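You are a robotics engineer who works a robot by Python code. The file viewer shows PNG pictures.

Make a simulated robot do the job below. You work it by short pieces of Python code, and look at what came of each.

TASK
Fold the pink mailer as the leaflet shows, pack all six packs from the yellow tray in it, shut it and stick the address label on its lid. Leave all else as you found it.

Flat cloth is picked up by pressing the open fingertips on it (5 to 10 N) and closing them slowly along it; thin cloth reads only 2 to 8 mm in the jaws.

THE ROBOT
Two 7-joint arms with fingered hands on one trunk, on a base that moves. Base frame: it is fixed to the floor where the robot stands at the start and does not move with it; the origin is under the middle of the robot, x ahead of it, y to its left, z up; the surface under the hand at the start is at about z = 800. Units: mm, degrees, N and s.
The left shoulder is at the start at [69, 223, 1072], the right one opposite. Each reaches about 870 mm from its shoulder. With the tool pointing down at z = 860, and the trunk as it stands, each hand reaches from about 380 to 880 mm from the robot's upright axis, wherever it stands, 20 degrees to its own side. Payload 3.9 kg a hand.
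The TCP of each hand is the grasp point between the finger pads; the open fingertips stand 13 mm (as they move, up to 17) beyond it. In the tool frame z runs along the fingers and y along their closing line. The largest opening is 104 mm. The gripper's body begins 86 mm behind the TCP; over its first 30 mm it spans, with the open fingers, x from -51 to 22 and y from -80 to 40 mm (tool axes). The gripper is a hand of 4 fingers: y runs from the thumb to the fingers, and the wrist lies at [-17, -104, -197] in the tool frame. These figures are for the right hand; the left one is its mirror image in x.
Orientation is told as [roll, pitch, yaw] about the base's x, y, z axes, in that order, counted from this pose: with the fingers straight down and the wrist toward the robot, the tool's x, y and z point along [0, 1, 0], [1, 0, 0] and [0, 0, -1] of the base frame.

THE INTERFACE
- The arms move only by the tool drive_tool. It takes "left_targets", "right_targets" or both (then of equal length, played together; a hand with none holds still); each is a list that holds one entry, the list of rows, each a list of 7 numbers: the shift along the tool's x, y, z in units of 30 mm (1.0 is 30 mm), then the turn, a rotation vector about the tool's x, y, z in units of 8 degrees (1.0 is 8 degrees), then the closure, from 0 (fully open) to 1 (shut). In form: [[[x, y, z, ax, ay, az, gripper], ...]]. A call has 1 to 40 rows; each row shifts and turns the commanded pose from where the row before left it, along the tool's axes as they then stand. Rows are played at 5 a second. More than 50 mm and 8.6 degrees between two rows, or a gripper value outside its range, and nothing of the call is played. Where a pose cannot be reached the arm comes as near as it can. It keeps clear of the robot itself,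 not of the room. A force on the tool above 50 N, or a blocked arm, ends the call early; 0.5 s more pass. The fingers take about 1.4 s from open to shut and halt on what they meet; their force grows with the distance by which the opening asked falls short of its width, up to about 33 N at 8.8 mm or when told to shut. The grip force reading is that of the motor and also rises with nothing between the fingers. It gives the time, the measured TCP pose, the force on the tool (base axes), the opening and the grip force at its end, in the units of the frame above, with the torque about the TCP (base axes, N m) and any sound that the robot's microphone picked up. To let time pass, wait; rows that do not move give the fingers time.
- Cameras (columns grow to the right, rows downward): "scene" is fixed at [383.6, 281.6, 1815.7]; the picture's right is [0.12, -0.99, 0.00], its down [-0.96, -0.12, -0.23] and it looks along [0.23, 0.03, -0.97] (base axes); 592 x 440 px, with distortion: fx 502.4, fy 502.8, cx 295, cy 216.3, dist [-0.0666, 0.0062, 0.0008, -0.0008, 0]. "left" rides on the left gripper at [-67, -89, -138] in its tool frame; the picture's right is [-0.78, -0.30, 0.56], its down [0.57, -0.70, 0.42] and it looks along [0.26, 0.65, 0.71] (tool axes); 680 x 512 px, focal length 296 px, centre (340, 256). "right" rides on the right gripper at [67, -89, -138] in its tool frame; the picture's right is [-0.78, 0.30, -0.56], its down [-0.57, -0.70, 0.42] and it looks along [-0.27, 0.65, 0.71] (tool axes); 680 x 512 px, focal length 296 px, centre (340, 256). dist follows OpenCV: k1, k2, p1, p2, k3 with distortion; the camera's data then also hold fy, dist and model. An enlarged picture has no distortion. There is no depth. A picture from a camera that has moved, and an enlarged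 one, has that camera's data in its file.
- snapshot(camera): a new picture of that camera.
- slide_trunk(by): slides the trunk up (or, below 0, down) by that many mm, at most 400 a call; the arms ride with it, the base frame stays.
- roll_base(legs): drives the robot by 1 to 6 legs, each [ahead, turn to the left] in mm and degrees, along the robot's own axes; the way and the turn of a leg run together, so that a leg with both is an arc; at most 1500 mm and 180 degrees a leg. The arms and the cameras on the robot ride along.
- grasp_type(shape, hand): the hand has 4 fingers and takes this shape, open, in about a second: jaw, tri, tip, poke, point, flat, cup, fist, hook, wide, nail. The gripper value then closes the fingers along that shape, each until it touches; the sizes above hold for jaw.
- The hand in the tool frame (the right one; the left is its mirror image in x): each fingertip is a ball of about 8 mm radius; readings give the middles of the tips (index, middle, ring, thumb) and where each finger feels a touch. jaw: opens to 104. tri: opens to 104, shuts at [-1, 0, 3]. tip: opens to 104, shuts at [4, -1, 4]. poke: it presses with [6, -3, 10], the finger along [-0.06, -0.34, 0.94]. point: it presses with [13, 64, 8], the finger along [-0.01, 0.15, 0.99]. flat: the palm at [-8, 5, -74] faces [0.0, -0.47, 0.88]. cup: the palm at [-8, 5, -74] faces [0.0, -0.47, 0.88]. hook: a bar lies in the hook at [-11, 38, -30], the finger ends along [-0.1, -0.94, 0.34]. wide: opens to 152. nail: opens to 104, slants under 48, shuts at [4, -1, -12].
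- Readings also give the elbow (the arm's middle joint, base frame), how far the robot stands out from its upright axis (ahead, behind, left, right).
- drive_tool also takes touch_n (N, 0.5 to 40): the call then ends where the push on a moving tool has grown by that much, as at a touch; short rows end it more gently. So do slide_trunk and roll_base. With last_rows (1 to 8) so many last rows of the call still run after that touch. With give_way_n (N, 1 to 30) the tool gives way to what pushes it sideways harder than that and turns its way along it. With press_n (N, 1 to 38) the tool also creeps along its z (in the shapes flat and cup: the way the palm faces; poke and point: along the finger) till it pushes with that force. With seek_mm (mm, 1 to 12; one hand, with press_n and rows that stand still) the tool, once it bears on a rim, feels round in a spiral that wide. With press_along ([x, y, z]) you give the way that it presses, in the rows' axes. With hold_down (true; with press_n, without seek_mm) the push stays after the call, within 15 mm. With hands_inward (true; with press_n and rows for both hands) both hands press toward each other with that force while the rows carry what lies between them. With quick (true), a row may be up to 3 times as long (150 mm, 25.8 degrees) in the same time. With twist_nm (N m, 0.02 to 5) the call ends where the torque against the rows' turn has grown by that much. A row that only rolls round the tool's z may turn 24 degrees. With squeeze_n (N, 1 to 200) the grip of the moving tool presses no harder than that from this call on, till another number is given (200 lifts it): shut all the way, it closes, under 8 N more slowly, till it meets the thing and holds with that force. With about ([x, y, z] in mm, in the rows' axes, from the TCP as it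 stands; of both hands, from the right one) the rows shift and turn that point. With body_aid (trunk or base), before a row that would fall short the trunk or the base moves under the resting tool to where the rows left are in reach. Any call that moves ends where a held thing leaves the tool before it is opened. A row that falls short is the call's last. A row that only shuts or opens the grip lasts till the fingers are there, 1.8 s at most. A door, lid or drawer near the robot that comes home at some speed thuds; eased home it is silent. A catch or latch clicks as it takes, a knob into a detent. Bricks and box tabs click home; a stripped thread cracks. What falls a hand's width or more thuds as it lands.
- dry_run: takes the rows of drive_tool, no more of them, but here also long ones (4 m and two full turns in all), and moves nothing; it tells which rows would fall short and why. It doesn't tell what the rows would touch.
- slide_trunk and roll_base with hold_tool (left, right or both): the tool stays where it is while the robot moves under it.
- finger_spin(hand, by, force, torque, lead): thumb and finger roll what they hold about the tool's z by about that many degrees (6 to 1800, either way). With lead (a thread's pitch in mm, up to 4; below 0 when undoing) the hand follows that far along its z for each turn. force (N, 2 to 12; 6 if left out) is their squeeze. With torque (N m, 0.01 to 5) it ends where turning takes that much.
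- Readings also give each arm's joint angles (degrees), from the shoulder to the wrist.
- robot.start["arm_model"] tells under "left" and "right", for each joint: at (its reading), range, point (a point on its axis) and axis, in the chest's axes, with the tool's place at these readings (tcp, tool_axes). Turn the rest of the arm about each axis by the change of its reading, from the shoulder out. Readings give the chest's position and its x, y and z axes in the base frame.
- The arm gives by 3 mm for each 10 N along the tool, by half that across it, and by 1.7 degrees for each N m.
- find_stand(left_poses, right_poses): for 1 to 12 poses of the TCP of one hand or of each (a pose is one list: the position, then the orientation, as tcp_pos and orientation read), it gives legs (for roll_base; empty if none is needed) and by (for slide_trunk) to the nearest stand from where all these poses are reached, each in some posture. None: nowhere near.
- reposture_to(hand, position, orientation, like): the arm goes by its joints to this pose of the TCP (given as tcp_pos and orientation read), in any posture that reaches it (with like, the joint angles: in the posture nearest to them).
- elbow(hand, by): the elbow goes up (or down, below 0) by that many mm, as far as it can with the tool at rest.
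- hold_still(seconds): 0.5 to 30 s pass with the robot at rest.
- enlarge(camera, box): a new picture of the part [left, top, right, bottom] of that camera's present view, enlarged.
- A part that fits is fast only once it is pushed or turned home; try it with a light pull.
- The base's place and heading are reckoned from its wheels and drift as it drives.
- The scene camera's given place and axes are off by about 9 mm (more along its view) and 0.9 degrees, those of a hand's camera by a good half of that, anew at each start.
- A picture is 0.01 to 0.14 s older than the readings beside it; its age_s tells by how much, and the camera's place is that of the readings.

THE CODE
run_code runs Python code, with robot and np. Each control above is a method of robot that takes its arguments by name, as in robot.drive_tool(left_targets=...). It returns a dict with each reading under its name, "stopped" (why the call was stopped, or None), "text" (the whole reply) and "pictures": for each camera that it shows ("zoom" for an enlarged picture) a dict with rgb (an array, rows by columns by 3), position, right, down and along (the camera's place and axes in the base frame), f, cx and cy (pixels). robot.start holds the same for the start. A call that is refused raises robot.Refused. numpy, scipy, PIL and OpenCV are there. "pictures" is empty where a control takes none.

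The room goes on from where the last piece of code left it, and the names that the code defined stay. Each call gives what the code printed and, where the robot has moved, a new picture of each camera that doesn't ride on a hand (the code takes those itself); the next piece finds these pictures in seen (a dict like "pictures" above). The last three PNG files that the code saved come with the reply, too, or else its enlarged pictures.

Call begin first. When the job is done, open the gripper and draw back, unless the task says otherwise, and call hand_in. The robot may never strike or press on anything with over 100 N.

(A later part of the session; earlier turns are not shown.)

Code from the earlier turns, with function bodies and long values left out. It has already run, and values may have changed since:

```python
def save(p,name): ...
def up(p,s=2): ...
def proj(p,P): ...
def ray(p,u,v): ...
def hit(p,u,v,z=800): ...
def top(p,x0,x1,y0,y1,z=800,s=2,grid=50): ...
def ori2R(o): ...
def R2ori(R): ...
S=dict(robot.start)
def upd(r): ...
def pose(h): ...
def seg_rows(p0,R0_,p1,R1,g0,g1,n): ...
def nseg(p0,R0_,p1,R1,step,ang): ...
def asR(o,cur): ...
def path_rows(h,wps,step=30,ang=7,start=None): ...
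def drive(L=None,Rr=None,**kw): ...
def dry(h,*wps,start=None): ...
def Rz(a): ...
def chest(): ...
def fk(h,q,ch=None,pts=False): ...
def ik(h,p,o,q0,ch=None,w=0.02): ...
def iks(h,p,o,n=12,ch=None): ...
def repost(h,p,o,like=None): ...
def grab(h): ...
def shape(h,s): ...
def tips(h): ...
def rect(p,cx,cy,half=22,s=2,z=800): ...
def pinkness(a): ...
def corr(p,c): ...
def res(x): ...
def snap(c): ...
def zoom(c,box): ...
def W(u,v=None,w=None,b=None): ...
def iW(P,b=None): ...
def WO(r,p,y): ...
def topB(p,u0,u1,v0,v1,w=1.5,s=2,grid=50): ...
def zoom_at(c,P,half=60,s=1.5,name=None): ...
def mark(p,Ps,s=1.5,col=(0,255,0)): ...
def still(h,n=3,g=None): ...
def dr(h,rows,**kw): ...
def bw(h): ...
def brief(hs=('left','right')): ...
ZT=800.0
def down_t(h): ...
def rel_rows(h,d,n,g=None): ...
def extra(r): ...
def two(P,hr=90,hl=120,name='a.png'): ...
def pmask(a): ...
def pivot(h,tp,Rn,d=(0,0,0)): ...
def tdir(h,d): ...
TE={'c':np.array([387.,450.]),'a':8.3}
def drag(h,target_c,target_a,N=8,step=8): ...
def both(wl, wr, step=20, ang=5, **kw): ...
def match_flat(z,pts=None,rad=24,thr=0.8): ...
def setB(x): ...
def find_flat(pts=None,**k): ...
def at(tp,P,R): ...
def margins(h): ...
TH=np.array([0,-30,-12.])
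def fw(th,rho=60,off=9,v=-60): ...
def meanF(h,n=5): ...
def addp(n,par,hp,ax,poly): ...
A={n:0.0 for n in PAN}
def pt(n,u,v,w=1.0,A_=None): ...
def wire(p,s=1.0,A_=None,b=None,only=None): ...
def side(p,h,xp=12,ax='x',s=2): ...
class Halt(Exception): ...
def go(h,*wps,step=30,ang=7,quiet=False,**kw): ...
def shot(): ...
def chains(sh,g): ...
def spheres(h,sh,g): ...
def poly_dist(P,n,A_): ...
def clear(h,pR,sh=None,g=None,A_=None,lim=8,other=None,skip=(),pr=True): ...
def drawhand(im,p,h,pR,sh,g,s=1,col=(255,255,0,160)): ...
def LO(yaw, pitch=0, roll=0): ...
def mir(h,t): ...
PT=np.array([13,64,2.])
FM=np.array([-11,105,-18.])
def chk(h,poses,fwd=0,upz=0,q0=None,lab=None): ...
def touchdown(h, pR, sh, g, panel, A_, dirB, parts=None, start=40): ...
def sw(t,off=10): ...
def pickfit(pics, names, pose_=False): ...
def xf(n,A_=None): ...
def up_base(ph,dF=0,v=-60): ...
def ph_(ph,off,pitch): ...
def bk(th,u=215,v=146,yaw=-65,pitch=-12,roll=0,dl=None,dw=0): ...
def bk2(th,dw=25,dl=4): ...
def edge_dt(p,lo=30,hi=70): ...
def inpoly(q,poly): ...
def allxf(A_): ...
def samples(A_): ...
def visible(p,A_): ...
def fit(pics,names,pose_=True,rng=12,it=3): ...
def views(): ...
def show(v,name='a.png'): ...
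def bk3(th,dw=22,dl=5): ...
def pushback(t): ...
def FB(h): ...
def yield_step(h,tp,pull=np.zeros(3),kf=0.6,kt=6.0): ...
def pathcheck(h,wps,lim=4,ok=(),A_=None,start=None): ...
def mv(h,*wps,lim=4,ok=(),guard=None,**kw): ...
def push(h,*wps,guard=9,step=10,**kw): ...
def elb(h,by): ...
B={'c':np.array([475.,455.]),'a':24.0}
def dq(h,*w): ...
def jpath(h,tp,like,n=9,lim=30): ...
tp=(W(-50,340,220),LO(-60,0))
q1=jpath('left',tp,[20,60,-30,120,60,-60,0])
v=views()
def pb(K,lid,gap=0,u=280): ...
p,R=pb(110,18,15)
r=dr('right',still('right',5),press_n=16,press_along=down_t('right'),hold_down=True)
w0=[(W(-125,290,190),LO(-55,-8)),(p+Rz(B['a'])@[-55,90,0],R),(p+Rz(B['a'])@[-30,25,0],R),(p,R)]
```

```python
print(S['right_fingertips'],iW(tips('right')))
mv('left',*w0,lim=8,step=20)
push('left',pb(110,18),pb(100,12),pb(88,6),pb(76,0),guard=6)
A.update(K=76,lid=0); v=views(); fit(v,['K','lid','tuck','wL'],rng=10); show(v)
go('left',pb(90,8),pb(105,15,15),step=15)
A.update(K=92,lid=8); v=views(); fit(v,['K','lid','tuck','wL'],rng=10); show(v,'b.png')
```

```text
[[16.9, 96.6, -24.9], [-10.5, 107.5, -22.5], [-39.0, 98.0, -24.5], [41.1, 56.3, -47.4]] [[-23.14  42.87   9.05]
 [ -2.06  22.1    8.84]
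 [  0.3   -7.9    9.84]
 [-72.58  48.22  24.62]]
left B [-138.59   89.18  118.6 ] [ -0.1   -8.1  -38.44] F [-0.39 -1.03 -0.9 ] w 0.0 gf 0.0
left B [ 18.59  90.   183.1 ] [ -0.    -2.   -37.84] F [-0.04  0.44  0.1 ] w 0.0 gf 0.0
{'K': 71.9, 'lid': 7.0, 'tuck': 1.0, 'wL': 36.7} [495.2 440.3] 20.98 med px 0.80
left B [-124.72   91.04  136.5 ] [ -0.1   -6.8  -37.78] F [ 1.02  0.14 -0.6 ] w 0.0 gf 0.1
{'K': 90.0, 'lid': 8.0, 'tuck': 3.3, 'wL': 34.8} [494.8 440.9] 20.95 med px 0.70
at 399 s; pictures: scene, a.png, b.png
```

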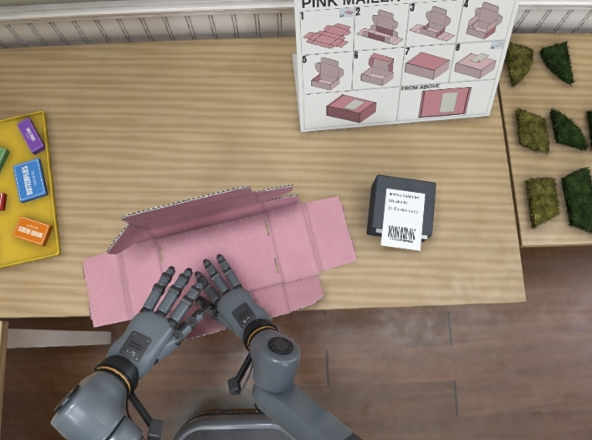

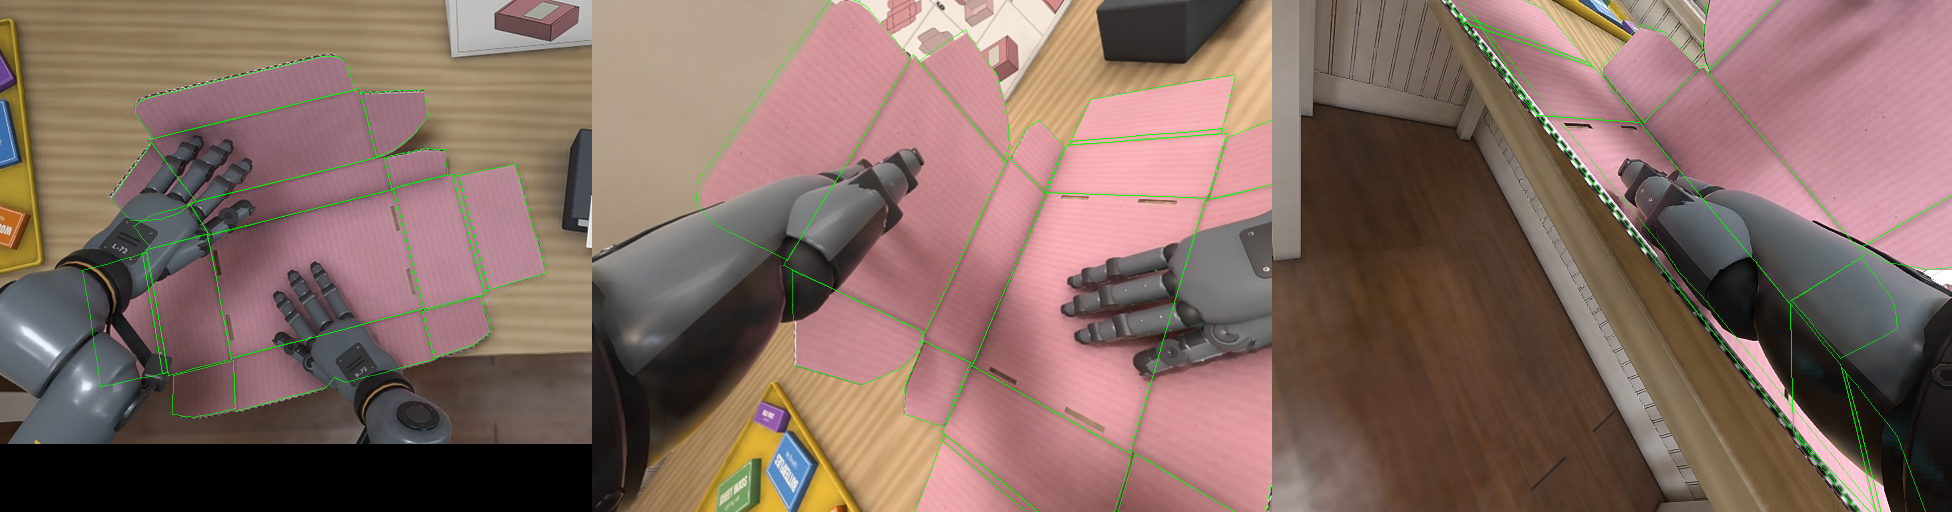

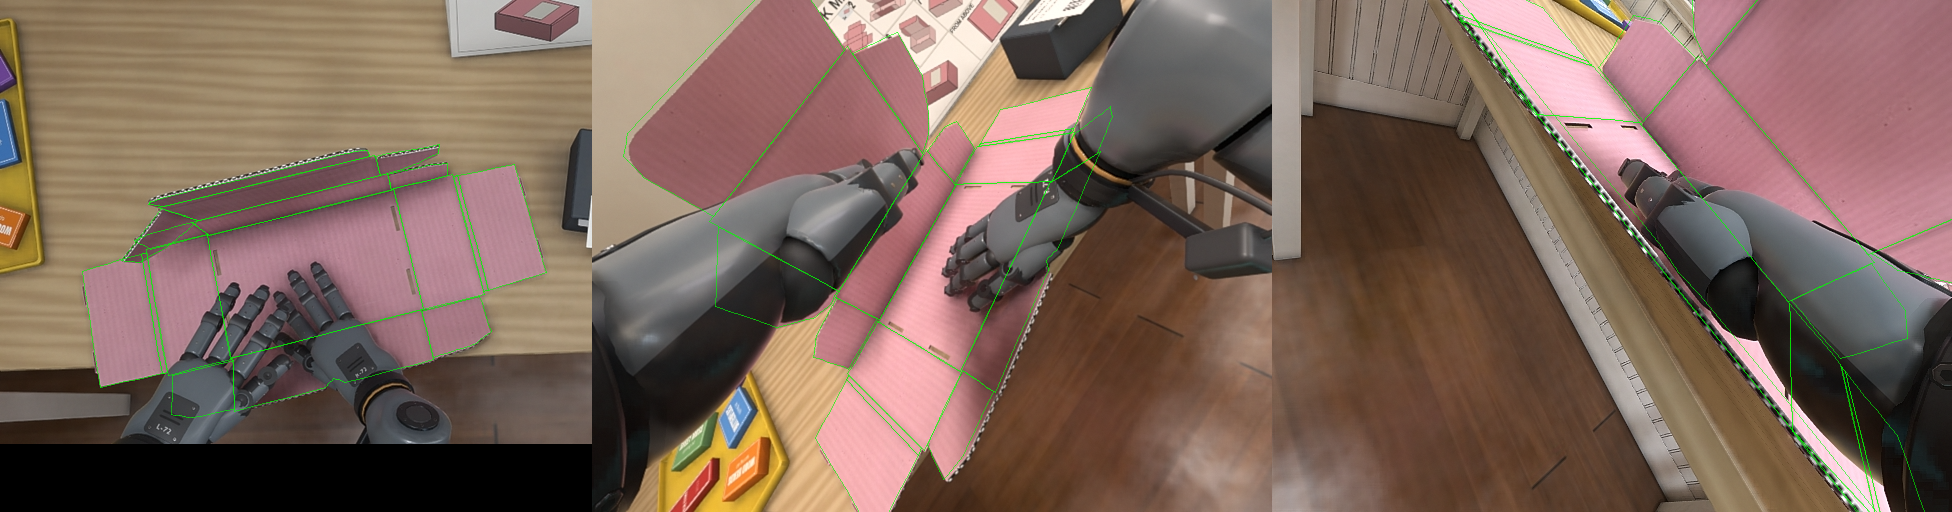

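```python
def relB(h,d,R=None): return (pose(h)[0]+Rz(B['a'])@np.asarray(d,float),R)
mv('left',relB('left',[-10,100,10]),(W(-80,300,170),LO(-45,0)))
go('right',relB('right',[0,0,25]),step=10)
mv('right',relB('right',[-10,-20,60]),(W(-70,-230,150),LO(-8,0)))
shape('left','nail'); shape('right','nail')
v=views(); fit(v,['K','lid','wL','F'],rng=6)
wl=[(W(-20,260,110),LO(-5,6),0.6),(W(62,235,50),LO(-5,6)),(W(62,235,10),LO(-5,6))]
wr=[(W(20,-235,110),LO(-5,6),0.6),(W(62,-232,50),LO(-5,6)),(W(62,-232,10),LO(-5,6))]
print(pathcheck('left',wl,12),pathcheck('right',wr,12)); print(dq('left',*wl),dq('right',*wr)); print(iW(np.r_[B['c'],800],TE))
```

```text
left B [-77.68 300.1  172.  ] [  0.    -0.1  -45.15] F [-0.07 -0.19 -0.5 ] w 0.0 gf 0.1
right B [-95.51  -7.67 -14.7 ] [-1.   -7.7  23.55] F [0.57 0.64 5.  ] w 0.0 gf 0.0
right B [ -69.24 -229.64  148.6 ] [-0.4   1.2  -8.05] F [-0.55 -0.32 -0.1 ] w 0.0 gf 0.0
left nail [[-12.8, 60.1, 2.2], [11.5, -2.2, -40.2], [30.2, -6.8, -51.5], [-9.9, -52.6, 3.4]] 94.4
right nail [[12.7, 58.5, 3.1], [-11.0, -3.3, -40.6], [-30.4, -7.2, -49.7], [9.7, -53.0, 3.0]] 94.9
{'K': 92.8, 'lid': 6.8, 'wL': 35.0, 'F': 31.2} [493.2 438.6] 21.49 med px 0.62
{('index2', 'table'): np.float64(10.117472340824406)} {('index2', 'table'): np.float64(10.117472340824406)}
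every row is in reach right hand would fall short: row 10, 11 (row 10: the arm is stretched; short by 5.0 mm and 0.0 degrees; the last pose is in reach with the trunk moved
[103.48 -26.66   0.  ]
at 410 s; pictures: scene, 498_zoom.png
```

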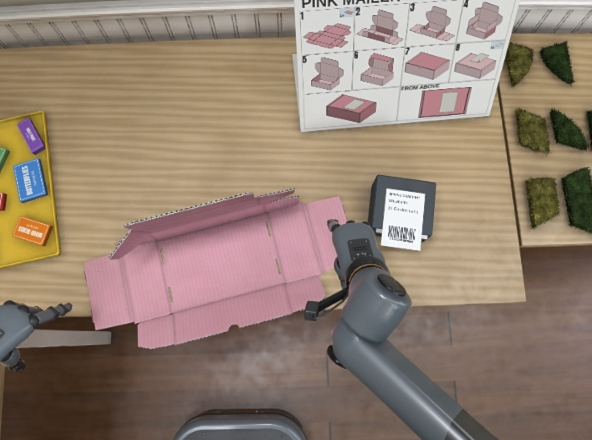

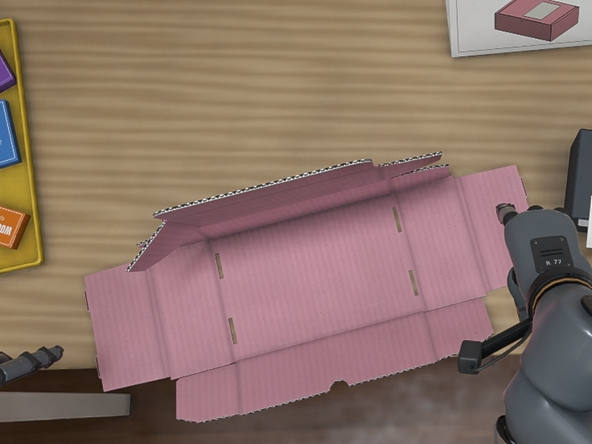

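```python
r=upd(robot.slide_trunk(by=-70,hold_tool='both')); print(r['stopped'])
mv('left',*wl,lim=8); mv('right',*wr,lim=8)
both([(W(62,235,2),None)],[(W(62,-232,2),None)])
r=drive(L=still('left',12),Rr=still('right',12),press_n=2); brief()
zl=pose('left')[0][2]-ZT; zr=pose('right')[0][2]-ZT
B0=dict(B); tcen=W(48,-10,0,TE)[:2]
def Bi(t): return {'c':B0['c']+(tcen-B0['c'])*t,'a':B0['a']+(8.3-B0['a'])*t}
def Ri(t): return Rz(Bi(t)['a']-B0['a'])@LO(-5,6)
ts=[0,.25,.5,.75,1]
both([(W(49,235,zl,Bi(t)),Ri(t)) for t in ts],[(W(49,-232,zr,Bi(t)),Ri(t)) for t in ts],step=6,press_n=2)
B=Bi(1); v=views(); fit(v,['K','lid','wL','F'],rng=4); show(v); print(iW(np.r_[B['c'],800],TE))
```

```text
None
left B [ 61.04 237.6    9.6 ] [ 0.3   6.1  -4.99] F [ 0.21 -0.3  -1.  ] w 41.2 gf 0.1
right B [  61.25 -231.92    8.5 ] [ 0.1   6.   -4.79] F [-0.69  0.16  0.2 ] w 41.5 gf 0.0
left B [ 62.32 235.92   2.6 ] [ 0.3   6.1  -4.99] F [-0.08  0.35  0.4 ] w 41.2 gf 0.1
right B [  63.35 -232.31    2.4 ] [ 0.1   6.   -4.89] F [-0.33 -0.3   0.6 ] w 41.7 gf 0.1
left B [ 59.96 235.67  -0.7 ] [ 0.2   5.8  -5.09] F [-0.63 -1.04  3.  ] w 40.9 gf 0.1
right B [  63.37 -231.46   -2.5 ] [ 0.    5.8  -4.79] F [0.44 1.66 2.7 ] w 41.2 gf 0.1
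left B [ 53.29 247.11  -0.5 ] [ -0.2    6.1  -18.19] F [ 0.45 -1.04  1.6 ] w 41.3 gf 0.1
right B [ -56.41 -207.3    -1.4 ] [ -0.3    6.2  -18.39] F [ 1.17 -0.03  1.7 ] w 41.1 gf 0.0
{'K': 95.5, 'lid': 7.8, 'wL': 34.7, 'F': 33.3} [433.5 439.3] 8.13 med px 0.66
[ 44.46 -17.3    0.  ]
at 430 s; pictures: scene, a.png
```

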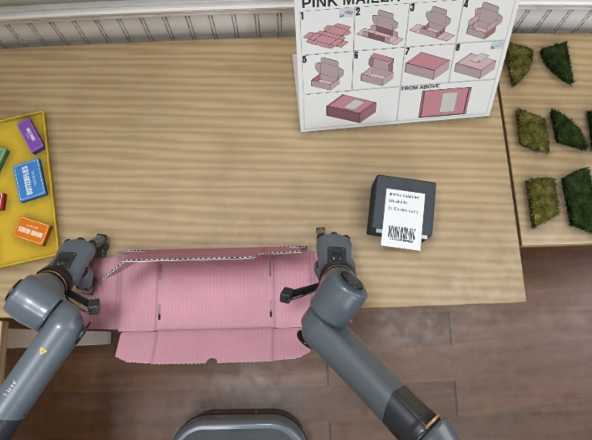

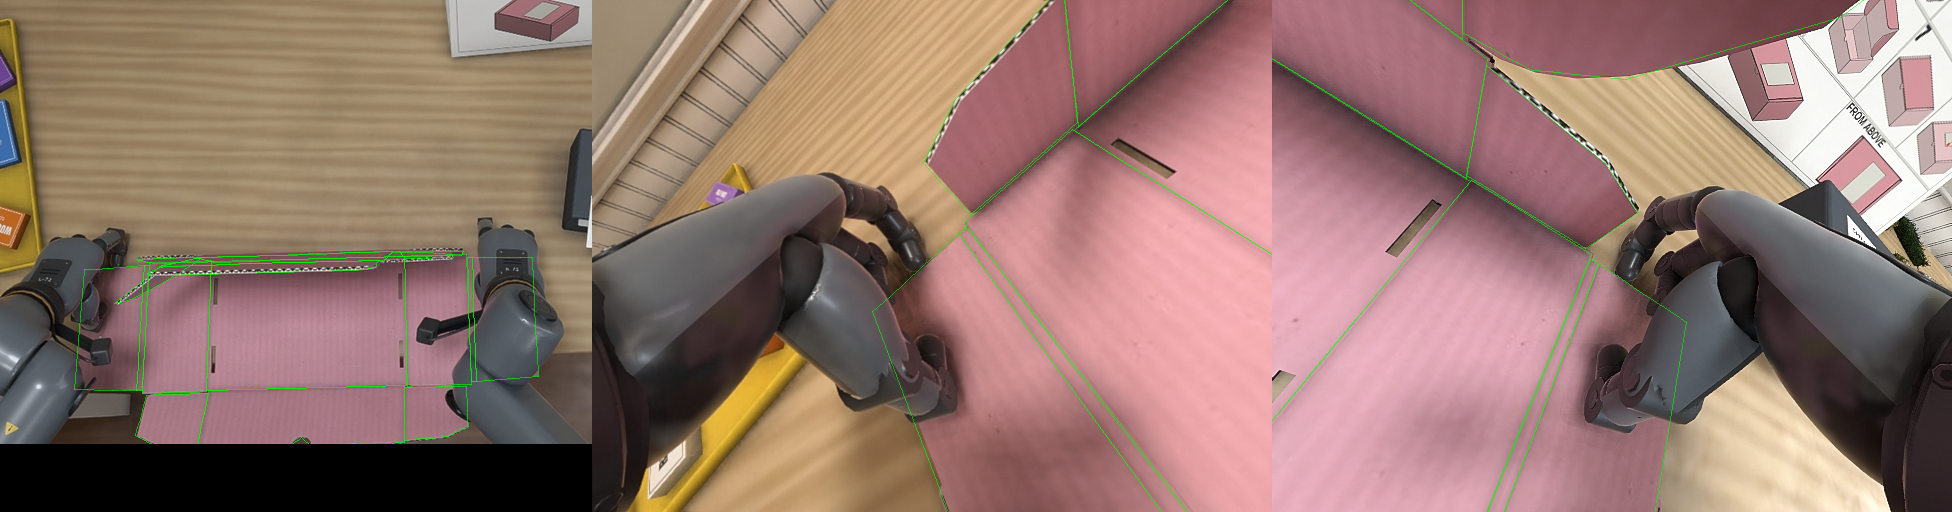

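```python
SBOX=[50,130,370,390]
both([(W(56,235,8),None),(W(50,250,70),None),(W(-20,280,140),LO(-30,0))],[(W(56,-232,8),None),(W(50,-240,70),None),(W(-40,-240,150),LO(15,0))])
res_=[]
for u in(5,12,20,28):
  for yaw in(-40,-55,-70,-85):
    for g in(0.35,0.6):
      pR=(W(u,55,14),LO(yaw,0)); m=50
      for F_ in(100,120,135,145):
        o=clear('left',pR,'jaw',g,{'F':F_,'K':92,'lid':7},lim=50,skip=('base','oL','oR'),pr=False); o={k:d for k,d in o.items() if k[1]!='table'}
        k=min(o,key=o.get)
        if o[k]<m: m=o[k];kk=k
      o=clear('left',pR,'jaw',g,None,lim=50,skip=('base','oL','oR'),pr=False); o={k:d for k,d in o.items() if k[1]!='table'}
      res_.append((round(m),u,yaw,g,kk,round(min(o.values()))))
for r_ in sorted(res_,reverse=True)[:8]: print(r_)
```

```text
left B [-20.44 278.9  139.5 ] [  0.     0.   -29.93] F [0.13 0.18 0.2 ] w 41.0 gf 0.2
right B [ -39.27 -240.96  149.8 ] [ 0.2   0.3  14.77] F [-0.54  0.48 -0.2 ] w 41.1 gf 0.0
(-6, 20, -55, 0.6, ('palm', 'lid'), -12)
(-7, 20, -40, 0.6, ('ring1', 'K'), -10)
(-7, 12, -55, 0.6, ('thumb1', 'F'), -5)
(-9, 12, -55, 0.35, ('thumb1', 'F'), -5)
(-10, 20, -40, 0.35, ('ring0', 'K'), -10)
(-10, 20, -55, 0.35, ('ring1', 'K'), -12)
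(-10, 12, -40, 0.6, ('thumb1', 'F'), -2)
(-10, 5, -55, 0.6, ('thumb1', 'F'), 1)
at 433 s; pictures: scene
```

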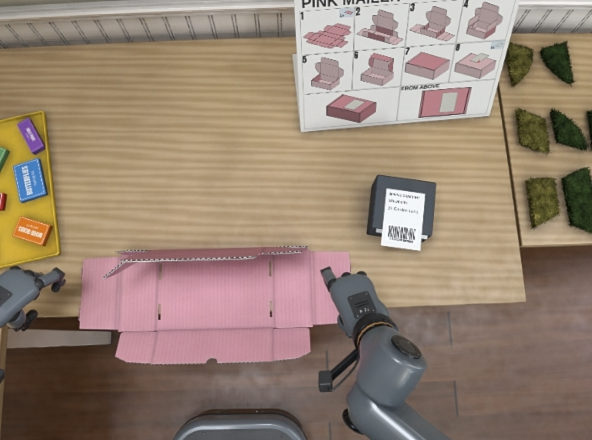

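```python
def mincl(h,pR,sh,g,A_,skip=('base','oL','oR'),other=None,notab=True):
    o=clear(h,pR,sh,g,A_,lim=60,skip=skip,pr=False,other=other); o={k:d for k,d in o.items() if not(notab and k[1]=='table')}
    if not o: return 60,None
    k=min(o,key=o.get); return o[k],k
res_=[]
for u in(5,15,25,35):
  for yaw in(-55,-70,-85):
    for roll in(0,10,18):
      g=0.45; pR=(W(u,55,14),LO(yaw,0,roll))
      m,kk=min(mincl('left',pR,'jaw',g,{'F':F_,'K':92,'lid':7}) for F_ in(100,115,126))
      res_.append((round(m),u,yaw,roll,kk,round(mincl('left',pR,'jaw',g,None)[0])))
for r_ in sorted(res_,reverse=True)[:8]: print(r_)
```

```text
(7, 15, -70, 10, ('thumb0', 'F'), -1)
(6, 15, -85, 18, ('thumb0', 'F'), -3)
(1, 15, -55, 10, ('thumb1', 'F'), -1)
(0, 25, -70, 18, ('ring2', 'K'), -2)
(-1, 25, -70, 10, ('ring2', 'K'), -10)
(-1, 25, -85, 18, ('wrist', 'wL'), -12)
(-1, 15, -70, 18, ('thumb0', 'F'), 8)
(-2, 5, -70, 10, ('thumb1', 'F'), 8)
at 433 s; pictures: none, as the robot has not moved
```

```python
SG={'left':1,'right':-1}
def HO(h,yaw,pitch=0,roll=0): s=SG[h]; return LO(yaw*s,pitch,roll*s)   # angles as for the left hand
def hold(h,u=14,v=55,yaw=-70,roll=12,N=22,g=0.45,via=(-45,95,130),ok=('lid','wL','wR','base','table'),pitch=0):
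    s=SG[h]; R=HO(h,yaw,pitch,roll)
    if S[h+'_shape']!='jaw': shape(h,'jaw')
    w=[(W(via[0],via[1]*s,via[2]),R,g),(W(u-12,v*s,60),R),(W(u,v*s,21),R)]
    c=pathcheck(h,w,3); print('hold path',{k:round(d) for k,d in c.items()})
    if any(d<-4 or k[1] not in ok for k,d in c.items()): raise Halt('hold path')
    go(h,w[0],quiet=True); push(h,*w[1:],guard=8,quiet=True)
    dr(h,still(h,10),press_n=N,press_along=down_t(h),hold_down=True); bw(h); print(iW(tips(h)).round().tolist())
def pbk(h,K,lid,gap=0,u=280):
    s=SG[h]; A_={**A,'K':K,'lid':lid}; pR=at(mir(h,FM),W(pt('lid',u,45*s,10,A_)),HO(h,-30,-4)); n=-xf('lid',A_)[0][:,2]
    p,R=touchdown(h,pR,'flat',0,'lid',A_,n,['2'],25); return p-Rz(B['a'])@n*gap,R
hold('left')
mv('right',(W(-130,-200,190),LO(25,0))); shape('right','flat')
mv('right',pbk('right',96,8,40),pbk('right',96,8,10),lim=5)
push('right',pbk('right',85,4),pbk('right',72,0),guard=6)
upd(robot.hold_still(seconds=6))
go('right',pbk('right',88,4),pbk('right',96,8,30),step=15)
A.update(K=86,lid=5); v=views(); fit(v,['K','lid','tuck','wL','F'],rng=8); show(v)
```

```text
left jaw [[-12.3, 59.3, 2.8], [10.5, 54.2, 4.1], [34.0, 50.9, 2.7], [-0.2, -58.7, 0.6]] 90.8
hold path {('index1', 'wL'): 2, ('middle0', 'wL'): -8, ('middle1', 'wL'): -10, ('middle2', 'wL'): -5, ('ring0', 'wL'): -7, ('ring1', 'wL'): -9, ('ring2', 'wL'): -9}
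Traceback (most recent call last):
  File "code75", line 15, in <module>
    hold('left')
    ~~~~^^^^^^^^
  File "code75", line 9, in hold
    if any(d<-4 or k[1] not in ok for k,d in c.items()): raise Halt('hold path')
                                                         ^^^^^^^^^^^^^^^^^^^^^^^
Halt: hold path
at 434 s; pictures: scene
```

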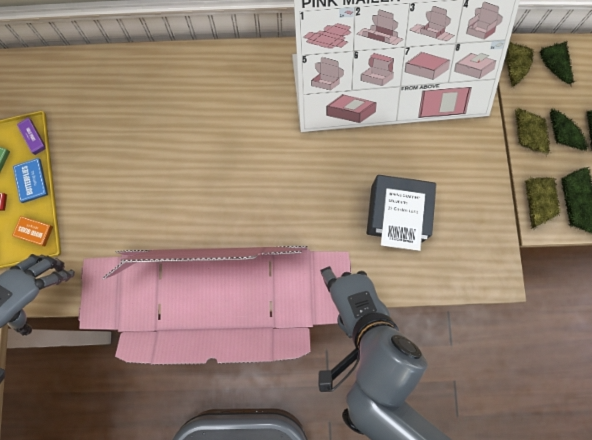

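```python
mv('left',(W(-75,230,125),HO('left',-60,0,8),0.45),lim=10)
hold('left',via=(-60,90,110))
mv('right',(W(-130,-200,190),LO(25,0))); shape('right','flat')
mv('right',pbk('right',96,8,40),pbk('right',96,8,10),lim=5)
push('right',pbk('right',85,4),pbk('right',72,0),guard=6)
upd(robot.hold_still(seconds=6))
go('right',pbk('right',88,4),pbk('right',96,8,30),step=15)
A.update(K=86,lid=5); v=views(); fit(v,['K','lid','tuck','wL','F'],rng=8); show(v)
```

```text
left B [-75.54 228.39 122.3 ] [  8.2   -0.1  -60.13] F [-0.03  0.51  0.7 ] w 61.6 gf 0.0
hold path {}
left B [15.37 56.6  16.5 ] [ 12.4   -1.6  -70.13] F [-0.99  4.38 21.5 ] w 56.3 gf 0.2
[[19.0, 21.0, 12.0], [38.0, 25.0, 16.0], [58.0, 33.0, 25.0], [4.0, 92.0, 13.0]]
right B [-127.41 -201.1   186.9 ] [ 0.    0.1  24.97] F [ 0.28 -0.14 -0.1 ] w 40.7 gf 0.0
right flat [[16.0, 92.4, -19.9], [-10.8, 98.5, -13.1], [-37.4, 88.8, -16.3], [48.7, 51.2, -43.9]] 95.6
right B [-81.39 -86.15 169.8 ] [-0.2  -3.6  29.97] F [ 0.04 -0.41  0.1 ] w 95.6 gf 0.2
right B [ 27.93 -87.42 174.6 ] [ 0.   -4.5  30.37] F [-0.17 -1.19  0.1 ] w 0.0 gf 0.2
right B [-99.55 -86.69 162.4 ] [ 0.1  -3.8  29.87] F [ 0.81 -0.72  0.7 ] w 0.0 gf 0.1
{'K': 77.6, 'lid': 6.8, 'tuck': 4.9, 'wL': 37.2, 'F': 32.3} [433.9 439.3] 8.15 med px 0.63
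at 466 s; pictures: scene, a.png
```

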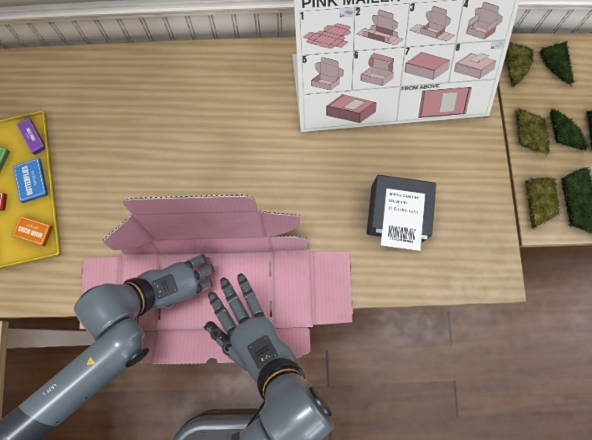

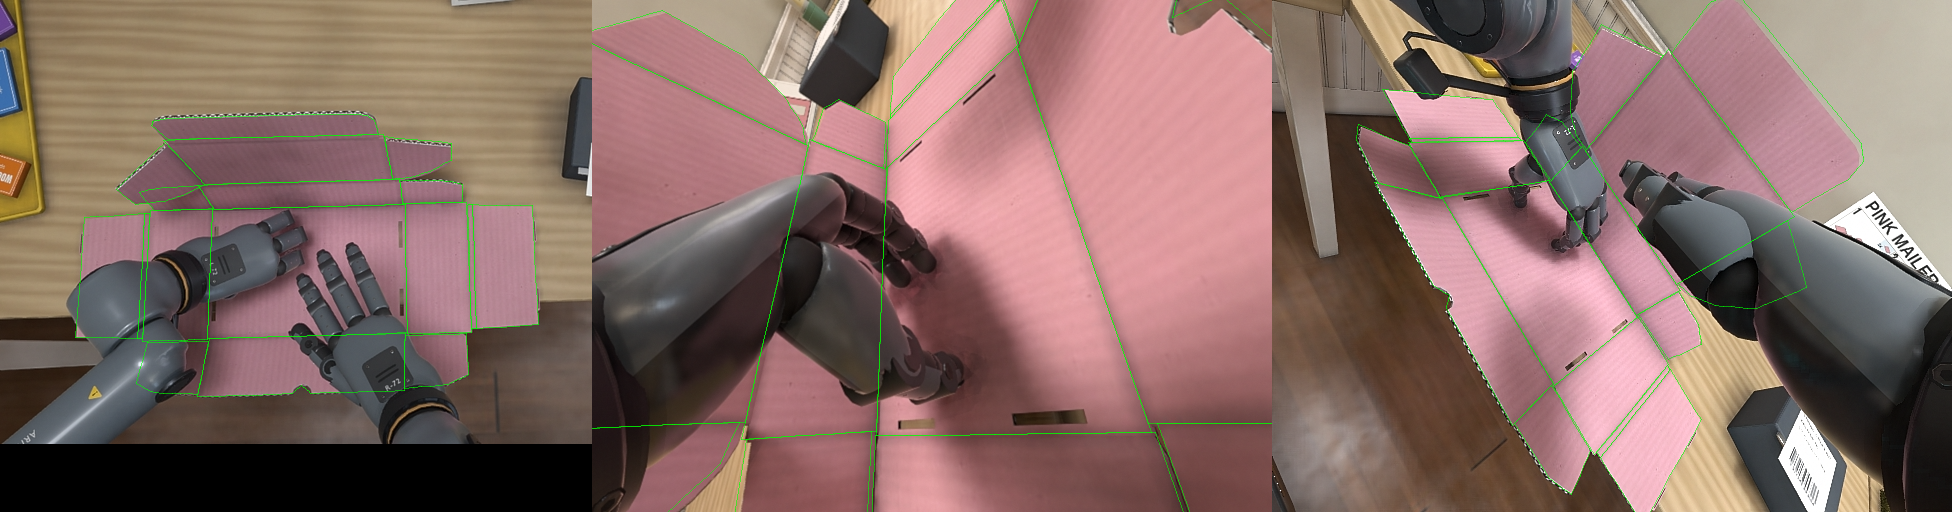

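```python
mv('right',(W(-160,-150,150),LO(25,-10))); shape('right','nail'); dr('right',still('right',5,0.58))
def fw(th,rho=58,off=9,v=-58):
    P=W(pt('F',-76.5-rho,v,1-off,{**A,'F':th})); return at(TH,P,LO(10,-45+0.42*max(th,0)))
for t in(32,60,90,110,126): print(t,end=''); clear('right',fw(t),A_={'F':t},other=True,lim=10)
p,R=fw(20); w0=[(p+Rz(B['a'])@[-55,-20,100],R),(p+Rz(B['a'])@[-50,-5,25],R),(p,R)]
print(pathcheck('right',w0,4)); print(dq('right',*w0,*[fw(t) for t in(50,80,126)]))
```

```text
right B [-159.26 -151.42  152.2 ] [  0.2  -10.4   24.95] F [-0.04  0.41  0.  ] w 0.0 gf 0.0
right nail [[12.2, 57.9, 2.7], [-10.8, -2.1, -41.2], [-29.5, -7.6, -51.2], [8.4, -54.0, 3.7]] 92.9
32   thumb2/F:-1 thumb1/F:4
60   thumb2/F:-2 thumb1/F:10
90   thumb2/F:-2
110   thumb2/F:-1
126   thumb2/F:-1 middle2/F:9
{}
every row is in reach
at 473 s; pictures: scene
```

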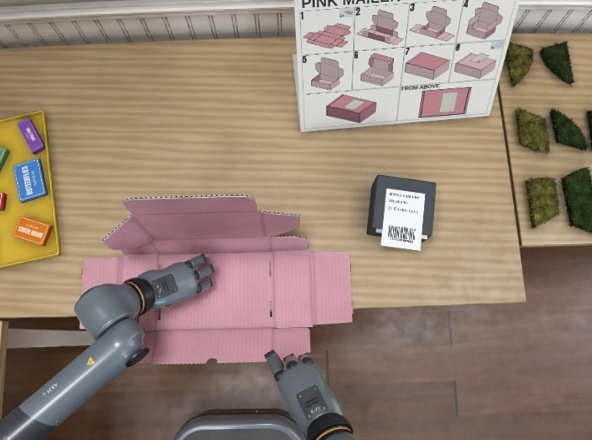

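```python
mv('right',*w0,lim=3,step=20)
push('right',*[fw(t) for t in(32,45,60,75,90,102,113,124)],guard=9,step=12)
A['F']=122; v=views(); fit(v,['F','K','lid'],rng=6); show(v)
r=upd(robot.hold_still(seconds=6)); print(r['right_mean force'])
go('right',*[fw(t) for t in(110,95,82,72)],step=12)
A['F']=88; v=views(); fit(v,['F','K','lid'],rng=12); show(v,'b.png')
```

```text
right B [-103.76  -50.97   19.6 ] [ -0.3  -36.4   10.25] F [-0.1  -0.69  0.9 ] w 43.5 gf 0.0
right B [-25.33 -53.5   39.1 ] [ 0.    7.2  10.15] F [-4.81  0.28  0.2 ] w 42.8 gf 0.0
{'F': 120.7, 'K': 77.5, 'lid': 6.8} [433.1 439.8] 8.3 med px 0.63
[-3.34, -0.57, 1.34]
right B [-70.44 -53.02  48.9 ] [ -0.1 -14.7  10. ] F [1.08 0.45 0.8 ] w 43.6 gf 0.0
{'F': 82.2, 'K': 76.8, 'lid': 7.7} [433. 440.] 8.24 med px 0.67
at 488 s; pictures: scene, a.png, b.png
```

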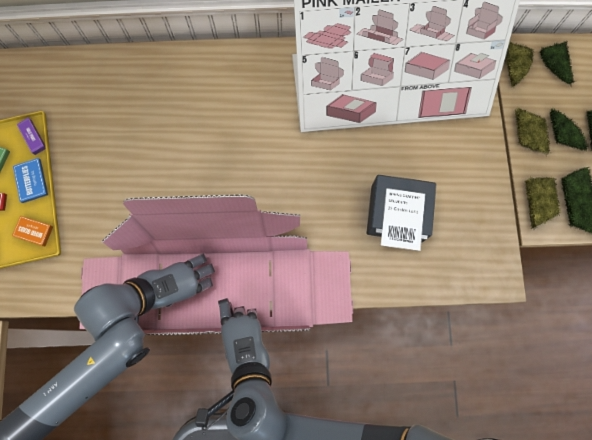

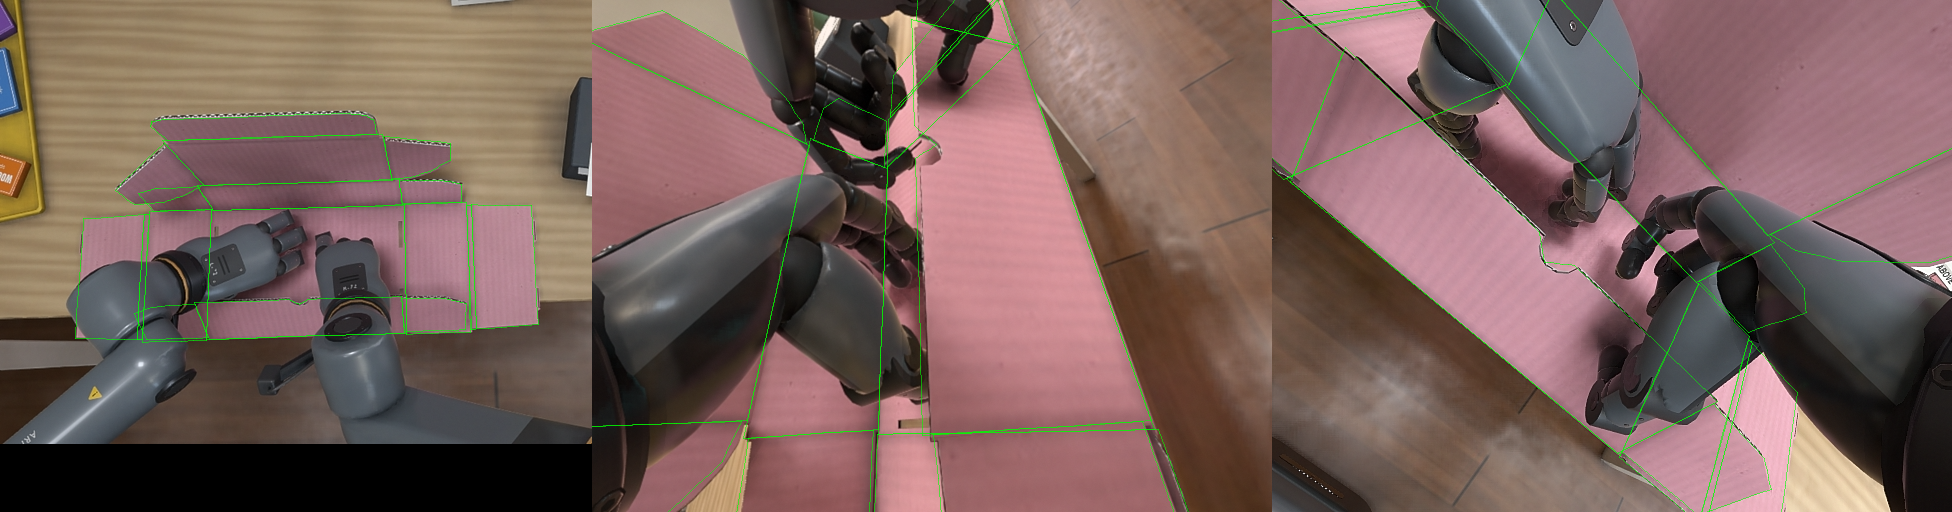

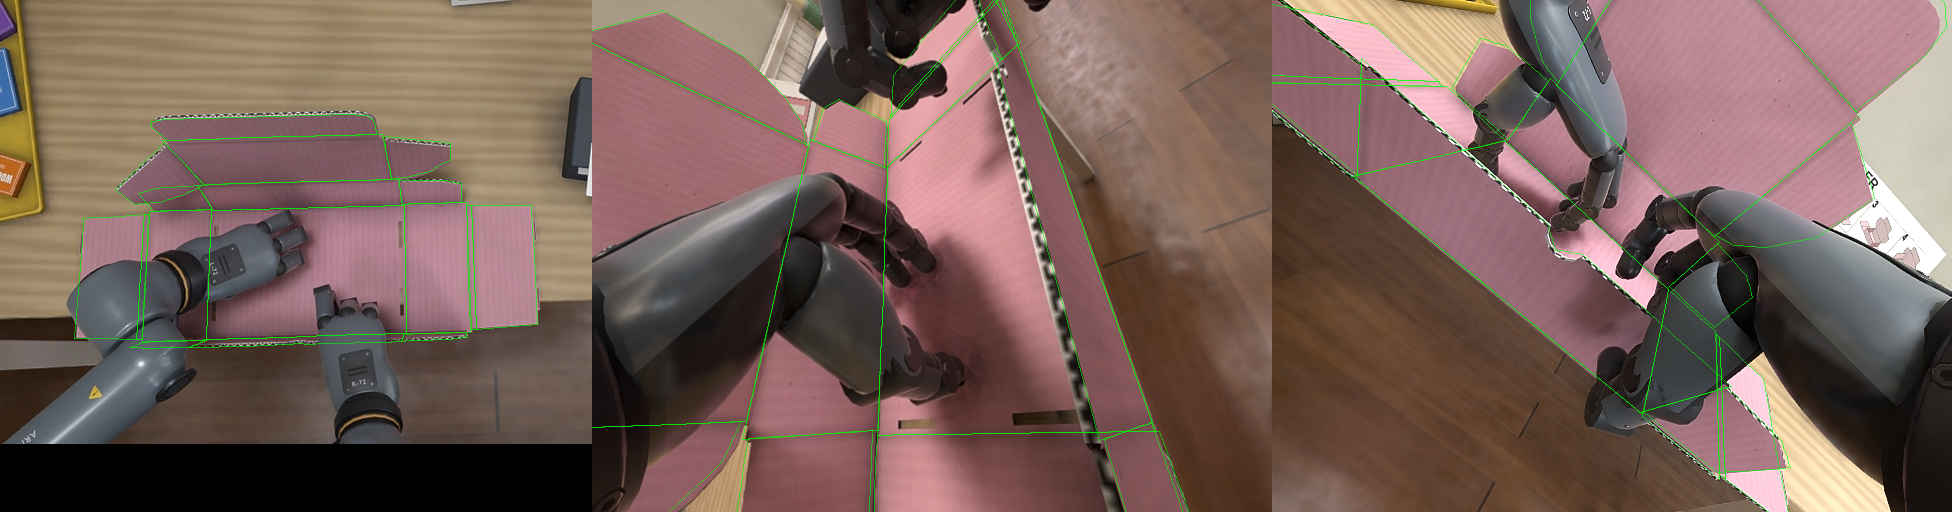

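```python
clear('left',pose('left'),A_={'F':132},skip=('base',),lim=12); clear('right',fw(135),A_={'F':132},other=True,lim=10)
push('right',*[fw(t) for t in(85,100,112,124,134)],guard=10,step=12)
A['F']=130; v=views(); fit(v,['F'],rng=6)
go('right',*[fw(t) for t in(120,105,92,80,74)],step=12)
A['F']=90; v=views(); fit(v,['F','K','lid'],rng=10); show(v,'b.png')
```

```text
thumb1/F:1 thumb0/F:3 index2/table:5 thumb2/table:5 middle2/table:9
   thumb2/F:-4
right B [-16.75 -53.52  31.7 ] [ 0.2  11.2   9.96] F [-4.27 -0.19  1.3 ] w 43.4 gf 0.1
{'F': 131.5} [433.3 439.7] 8.28 med px 0.70
right B [-68.39 -53.11  49.7 ] [  0.   -13.9    9.82] F [ 0.37 -0.26  0.6 ] w 42.8 gf 0.0
{'F': 84.5, 'K': 76.9, 'lid': 7.6} [433.2 440. ] 8.23 med px 0.70
at 493 s; pictures: scene, b.png
```

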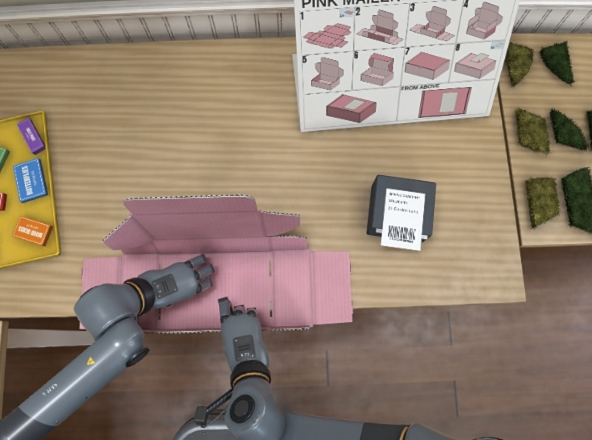

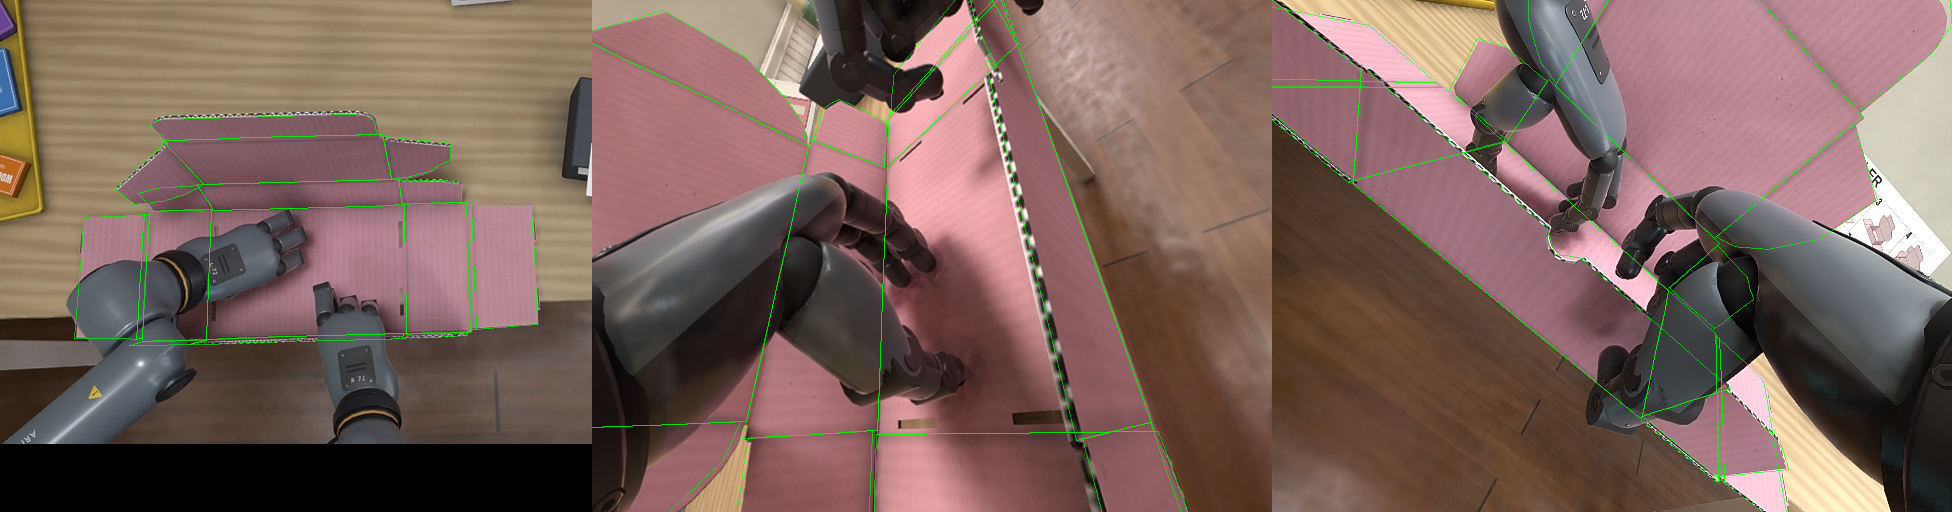

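```python
push('right',*[fw(t) for t in(85,100,112,124,134)],guard=10,step=12)
r=upd(robot.hold_still(seconds=6)); print(r['right_mean force'])
go('right',*[fw(t) for t in(120,105,92,80,76)],step=12)
A['F']=89; v=views(); fit(v,['F','K','lid'],rng=8); show(v,'b.png')
```

```text
right B [-17.35 -52.04  32.2 ] [ 0.1  11.3  10.17] F [-3.75 -0.77  1.  ] w 43.0 gf 0.1
[-3.59, -0.55, 1.6]
right B [-67.94 -52.5   48.5 ] [ -0.3  -12.9   10.07] F [1.49 0.49 1.5 ] w 43.6 gf 0.0
{'F': 85.7, 'K': 77.1, 'lid': 7.4} [433.2 439.9] 8.22 med px 0.60
at 504 s; pictures: scene, b.png
```

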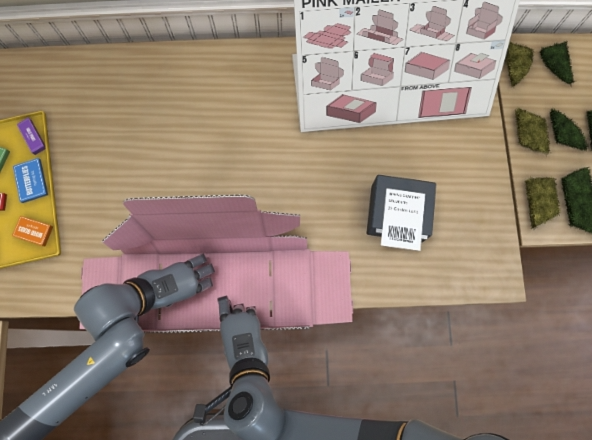

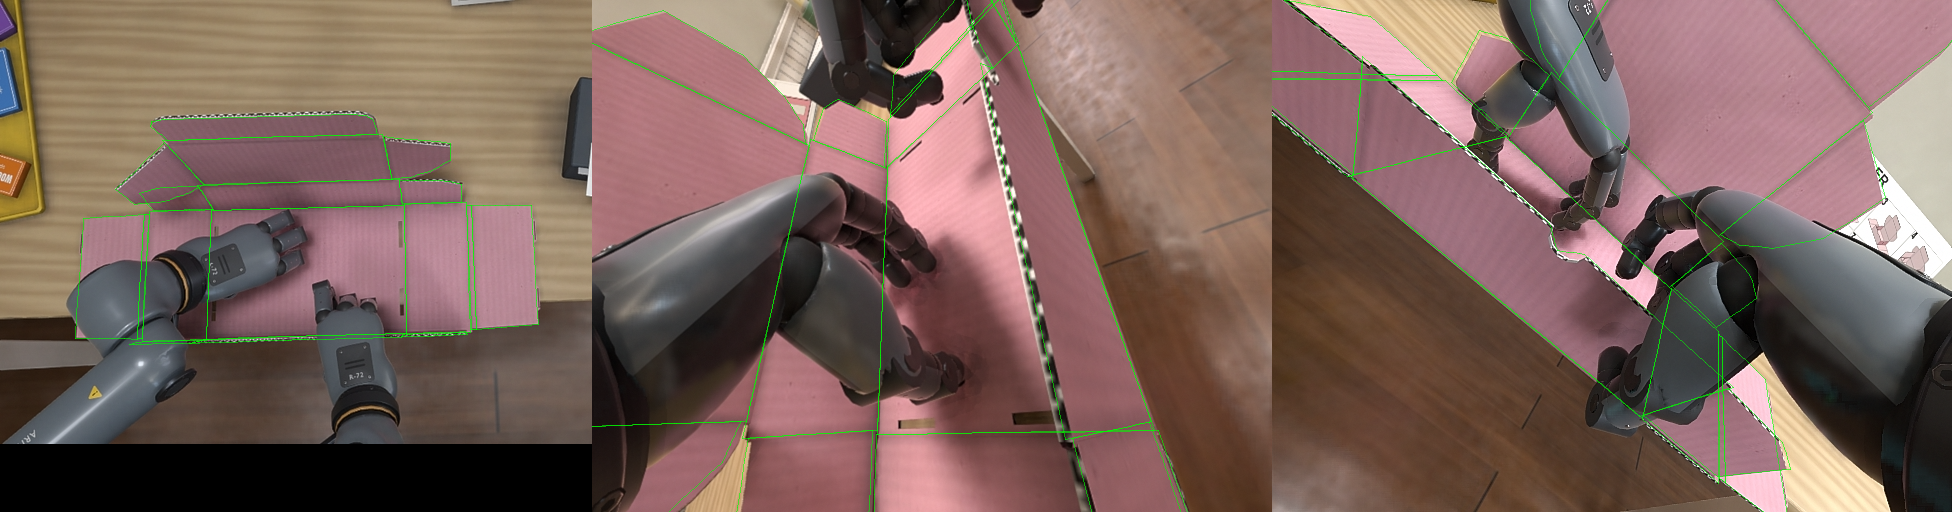

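```python
print(S.get('right_touch'))
go('right',fw(84),step=10); go('right',relB('right',[0,0,45]),step=10)
A['F']=92; v=views(); fit(v,['F','K','lid'],rng=10); show(v,'a.png')
```

```text
[None, [-10.1, -4.8, -29.0], None, None]
right B [-60.02 -53.23  51.1 ] [  0.3  -10.     9.88] F [0.03 0.2  0.4 ] w 43.6 gf 0.0
right B [-58.67 -54.33  96.5 ] [  0.2  -10.1    9.88] F [ 1.24 -0.48 -0.8 ] w 43.6 gf 0.0
{'F': 92.2, 'K': 77.1, 'lid': 7.5} [433.4 440. ] 8.23 med px 0.62
at 506 s; pictures: scene, a.png
```

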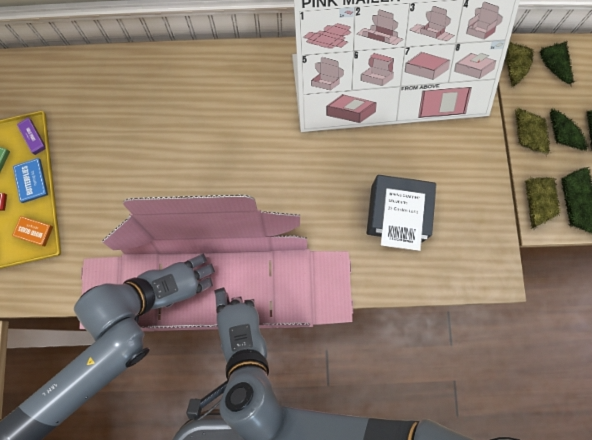

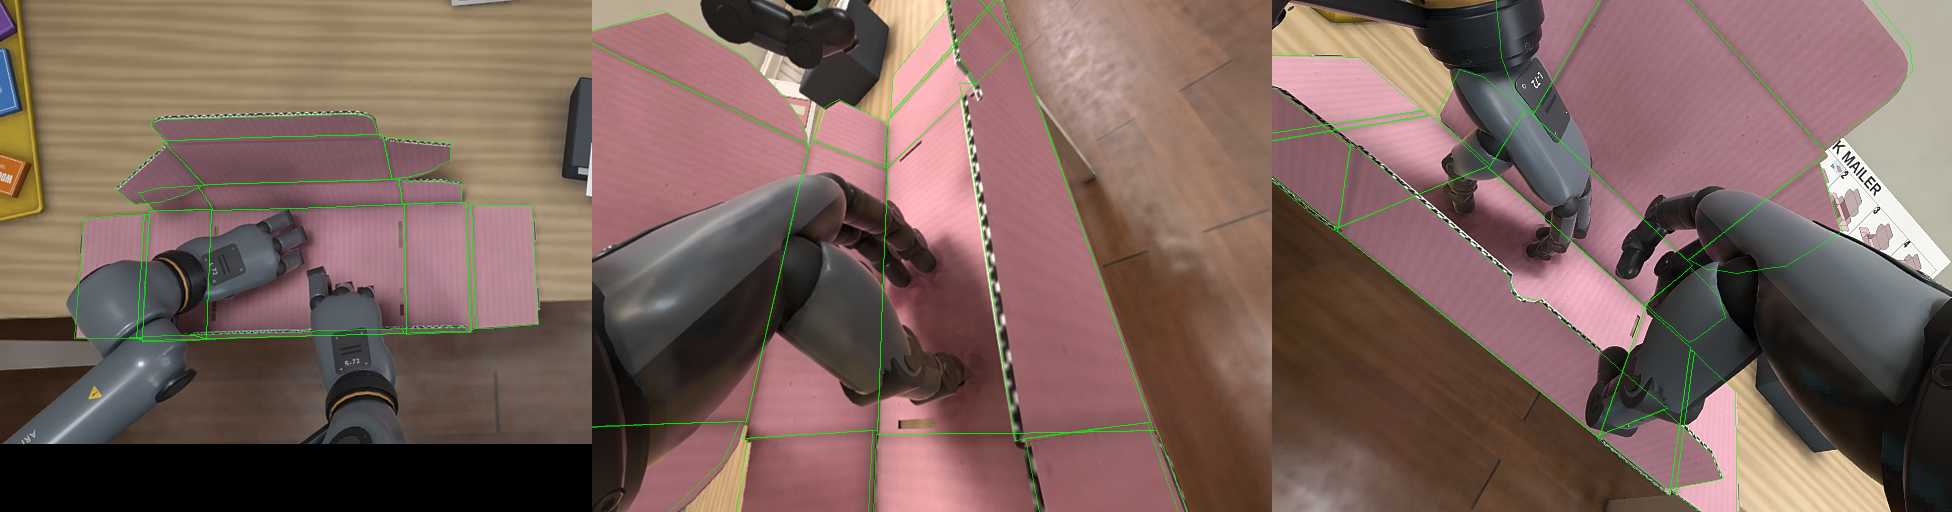

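```python
mv('right',(W(-110,-170,150),LO(15,10))); shape('right','point'); dr('right',still('right',3))
def ear(h,fb,ph,rho=48,hh=56,gap=0):
    s=SG[h]; n='e'+fb+('L' if s>0 else 'R'); su=1 if fb=='K' else -1; A_={**A,n:ph}
    if fb=='F': R=HO(h,-20+15*min(ph,120)/120,22)
    else:
        t=np.clip(ph/110,0,1); R=HO(h,-68+60*t,2+20*np.clip((ph-20)/70,0,1)); rho=rho+6*(1-t)
    return at(mir(h,PT),W(pt(n,su*(76.5+hh),s*(115+rho),1-9-gap,A_)),R)
for fb in'FK':
    for ph in(0,25,50,75,100,120,140): print(fb,ph,end=''); clear('right',ear('right',fb,ph),A_={'e'+fb+'R':ph},other=True,lim=7)
    print(dq('right',*[ear('right',fb,ph) for ph in(0,50,100,140)]))
```

```text
right B [-108.73 -167.52  150.1 ] [-0.2  10.3  14.97] F [ 0.01  0.1  -0.1 ] w 43.6 gf 0.1
right point [[12.9, 64.5, -1.3], [-11.1, -6.2, -51.1], [-29.9, -11.1, -55.5], [19.5, 32.0, -26.6]] 0.0
F 0   index2/eFR:-3 index1/eFR:-1
F 25   index2/eFR:-3 index1/eFR:-1
F 50   index2/eFR:-3 index1/eFR:-0
F 75   index2/eFR:-2 index1/eFR:1
F 100   index2/eFR:-0 index1/eFR:2
F 120   index2/eFR:0 index1/eFR:3
F 140   index2/eFR:0 index1/eFR:3
every row is in reach
K 0   index2/eKR:-3 index1/eKR:-0
K 25   index2/eKR:-3 index1/eKR:0
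K 50   index2/eKR:-2 index1/eKR:1
K 75   index2/eKR:-2 index1/eKR:1
K 100   index2/eKR:-1 index1/eKR:1
K 120   index2/eKR:-1 index1/eKR:1
K 140   index2/eKR:-1 index1/eKR:2
every row is in reach
at 510 s; pictures: scene
```

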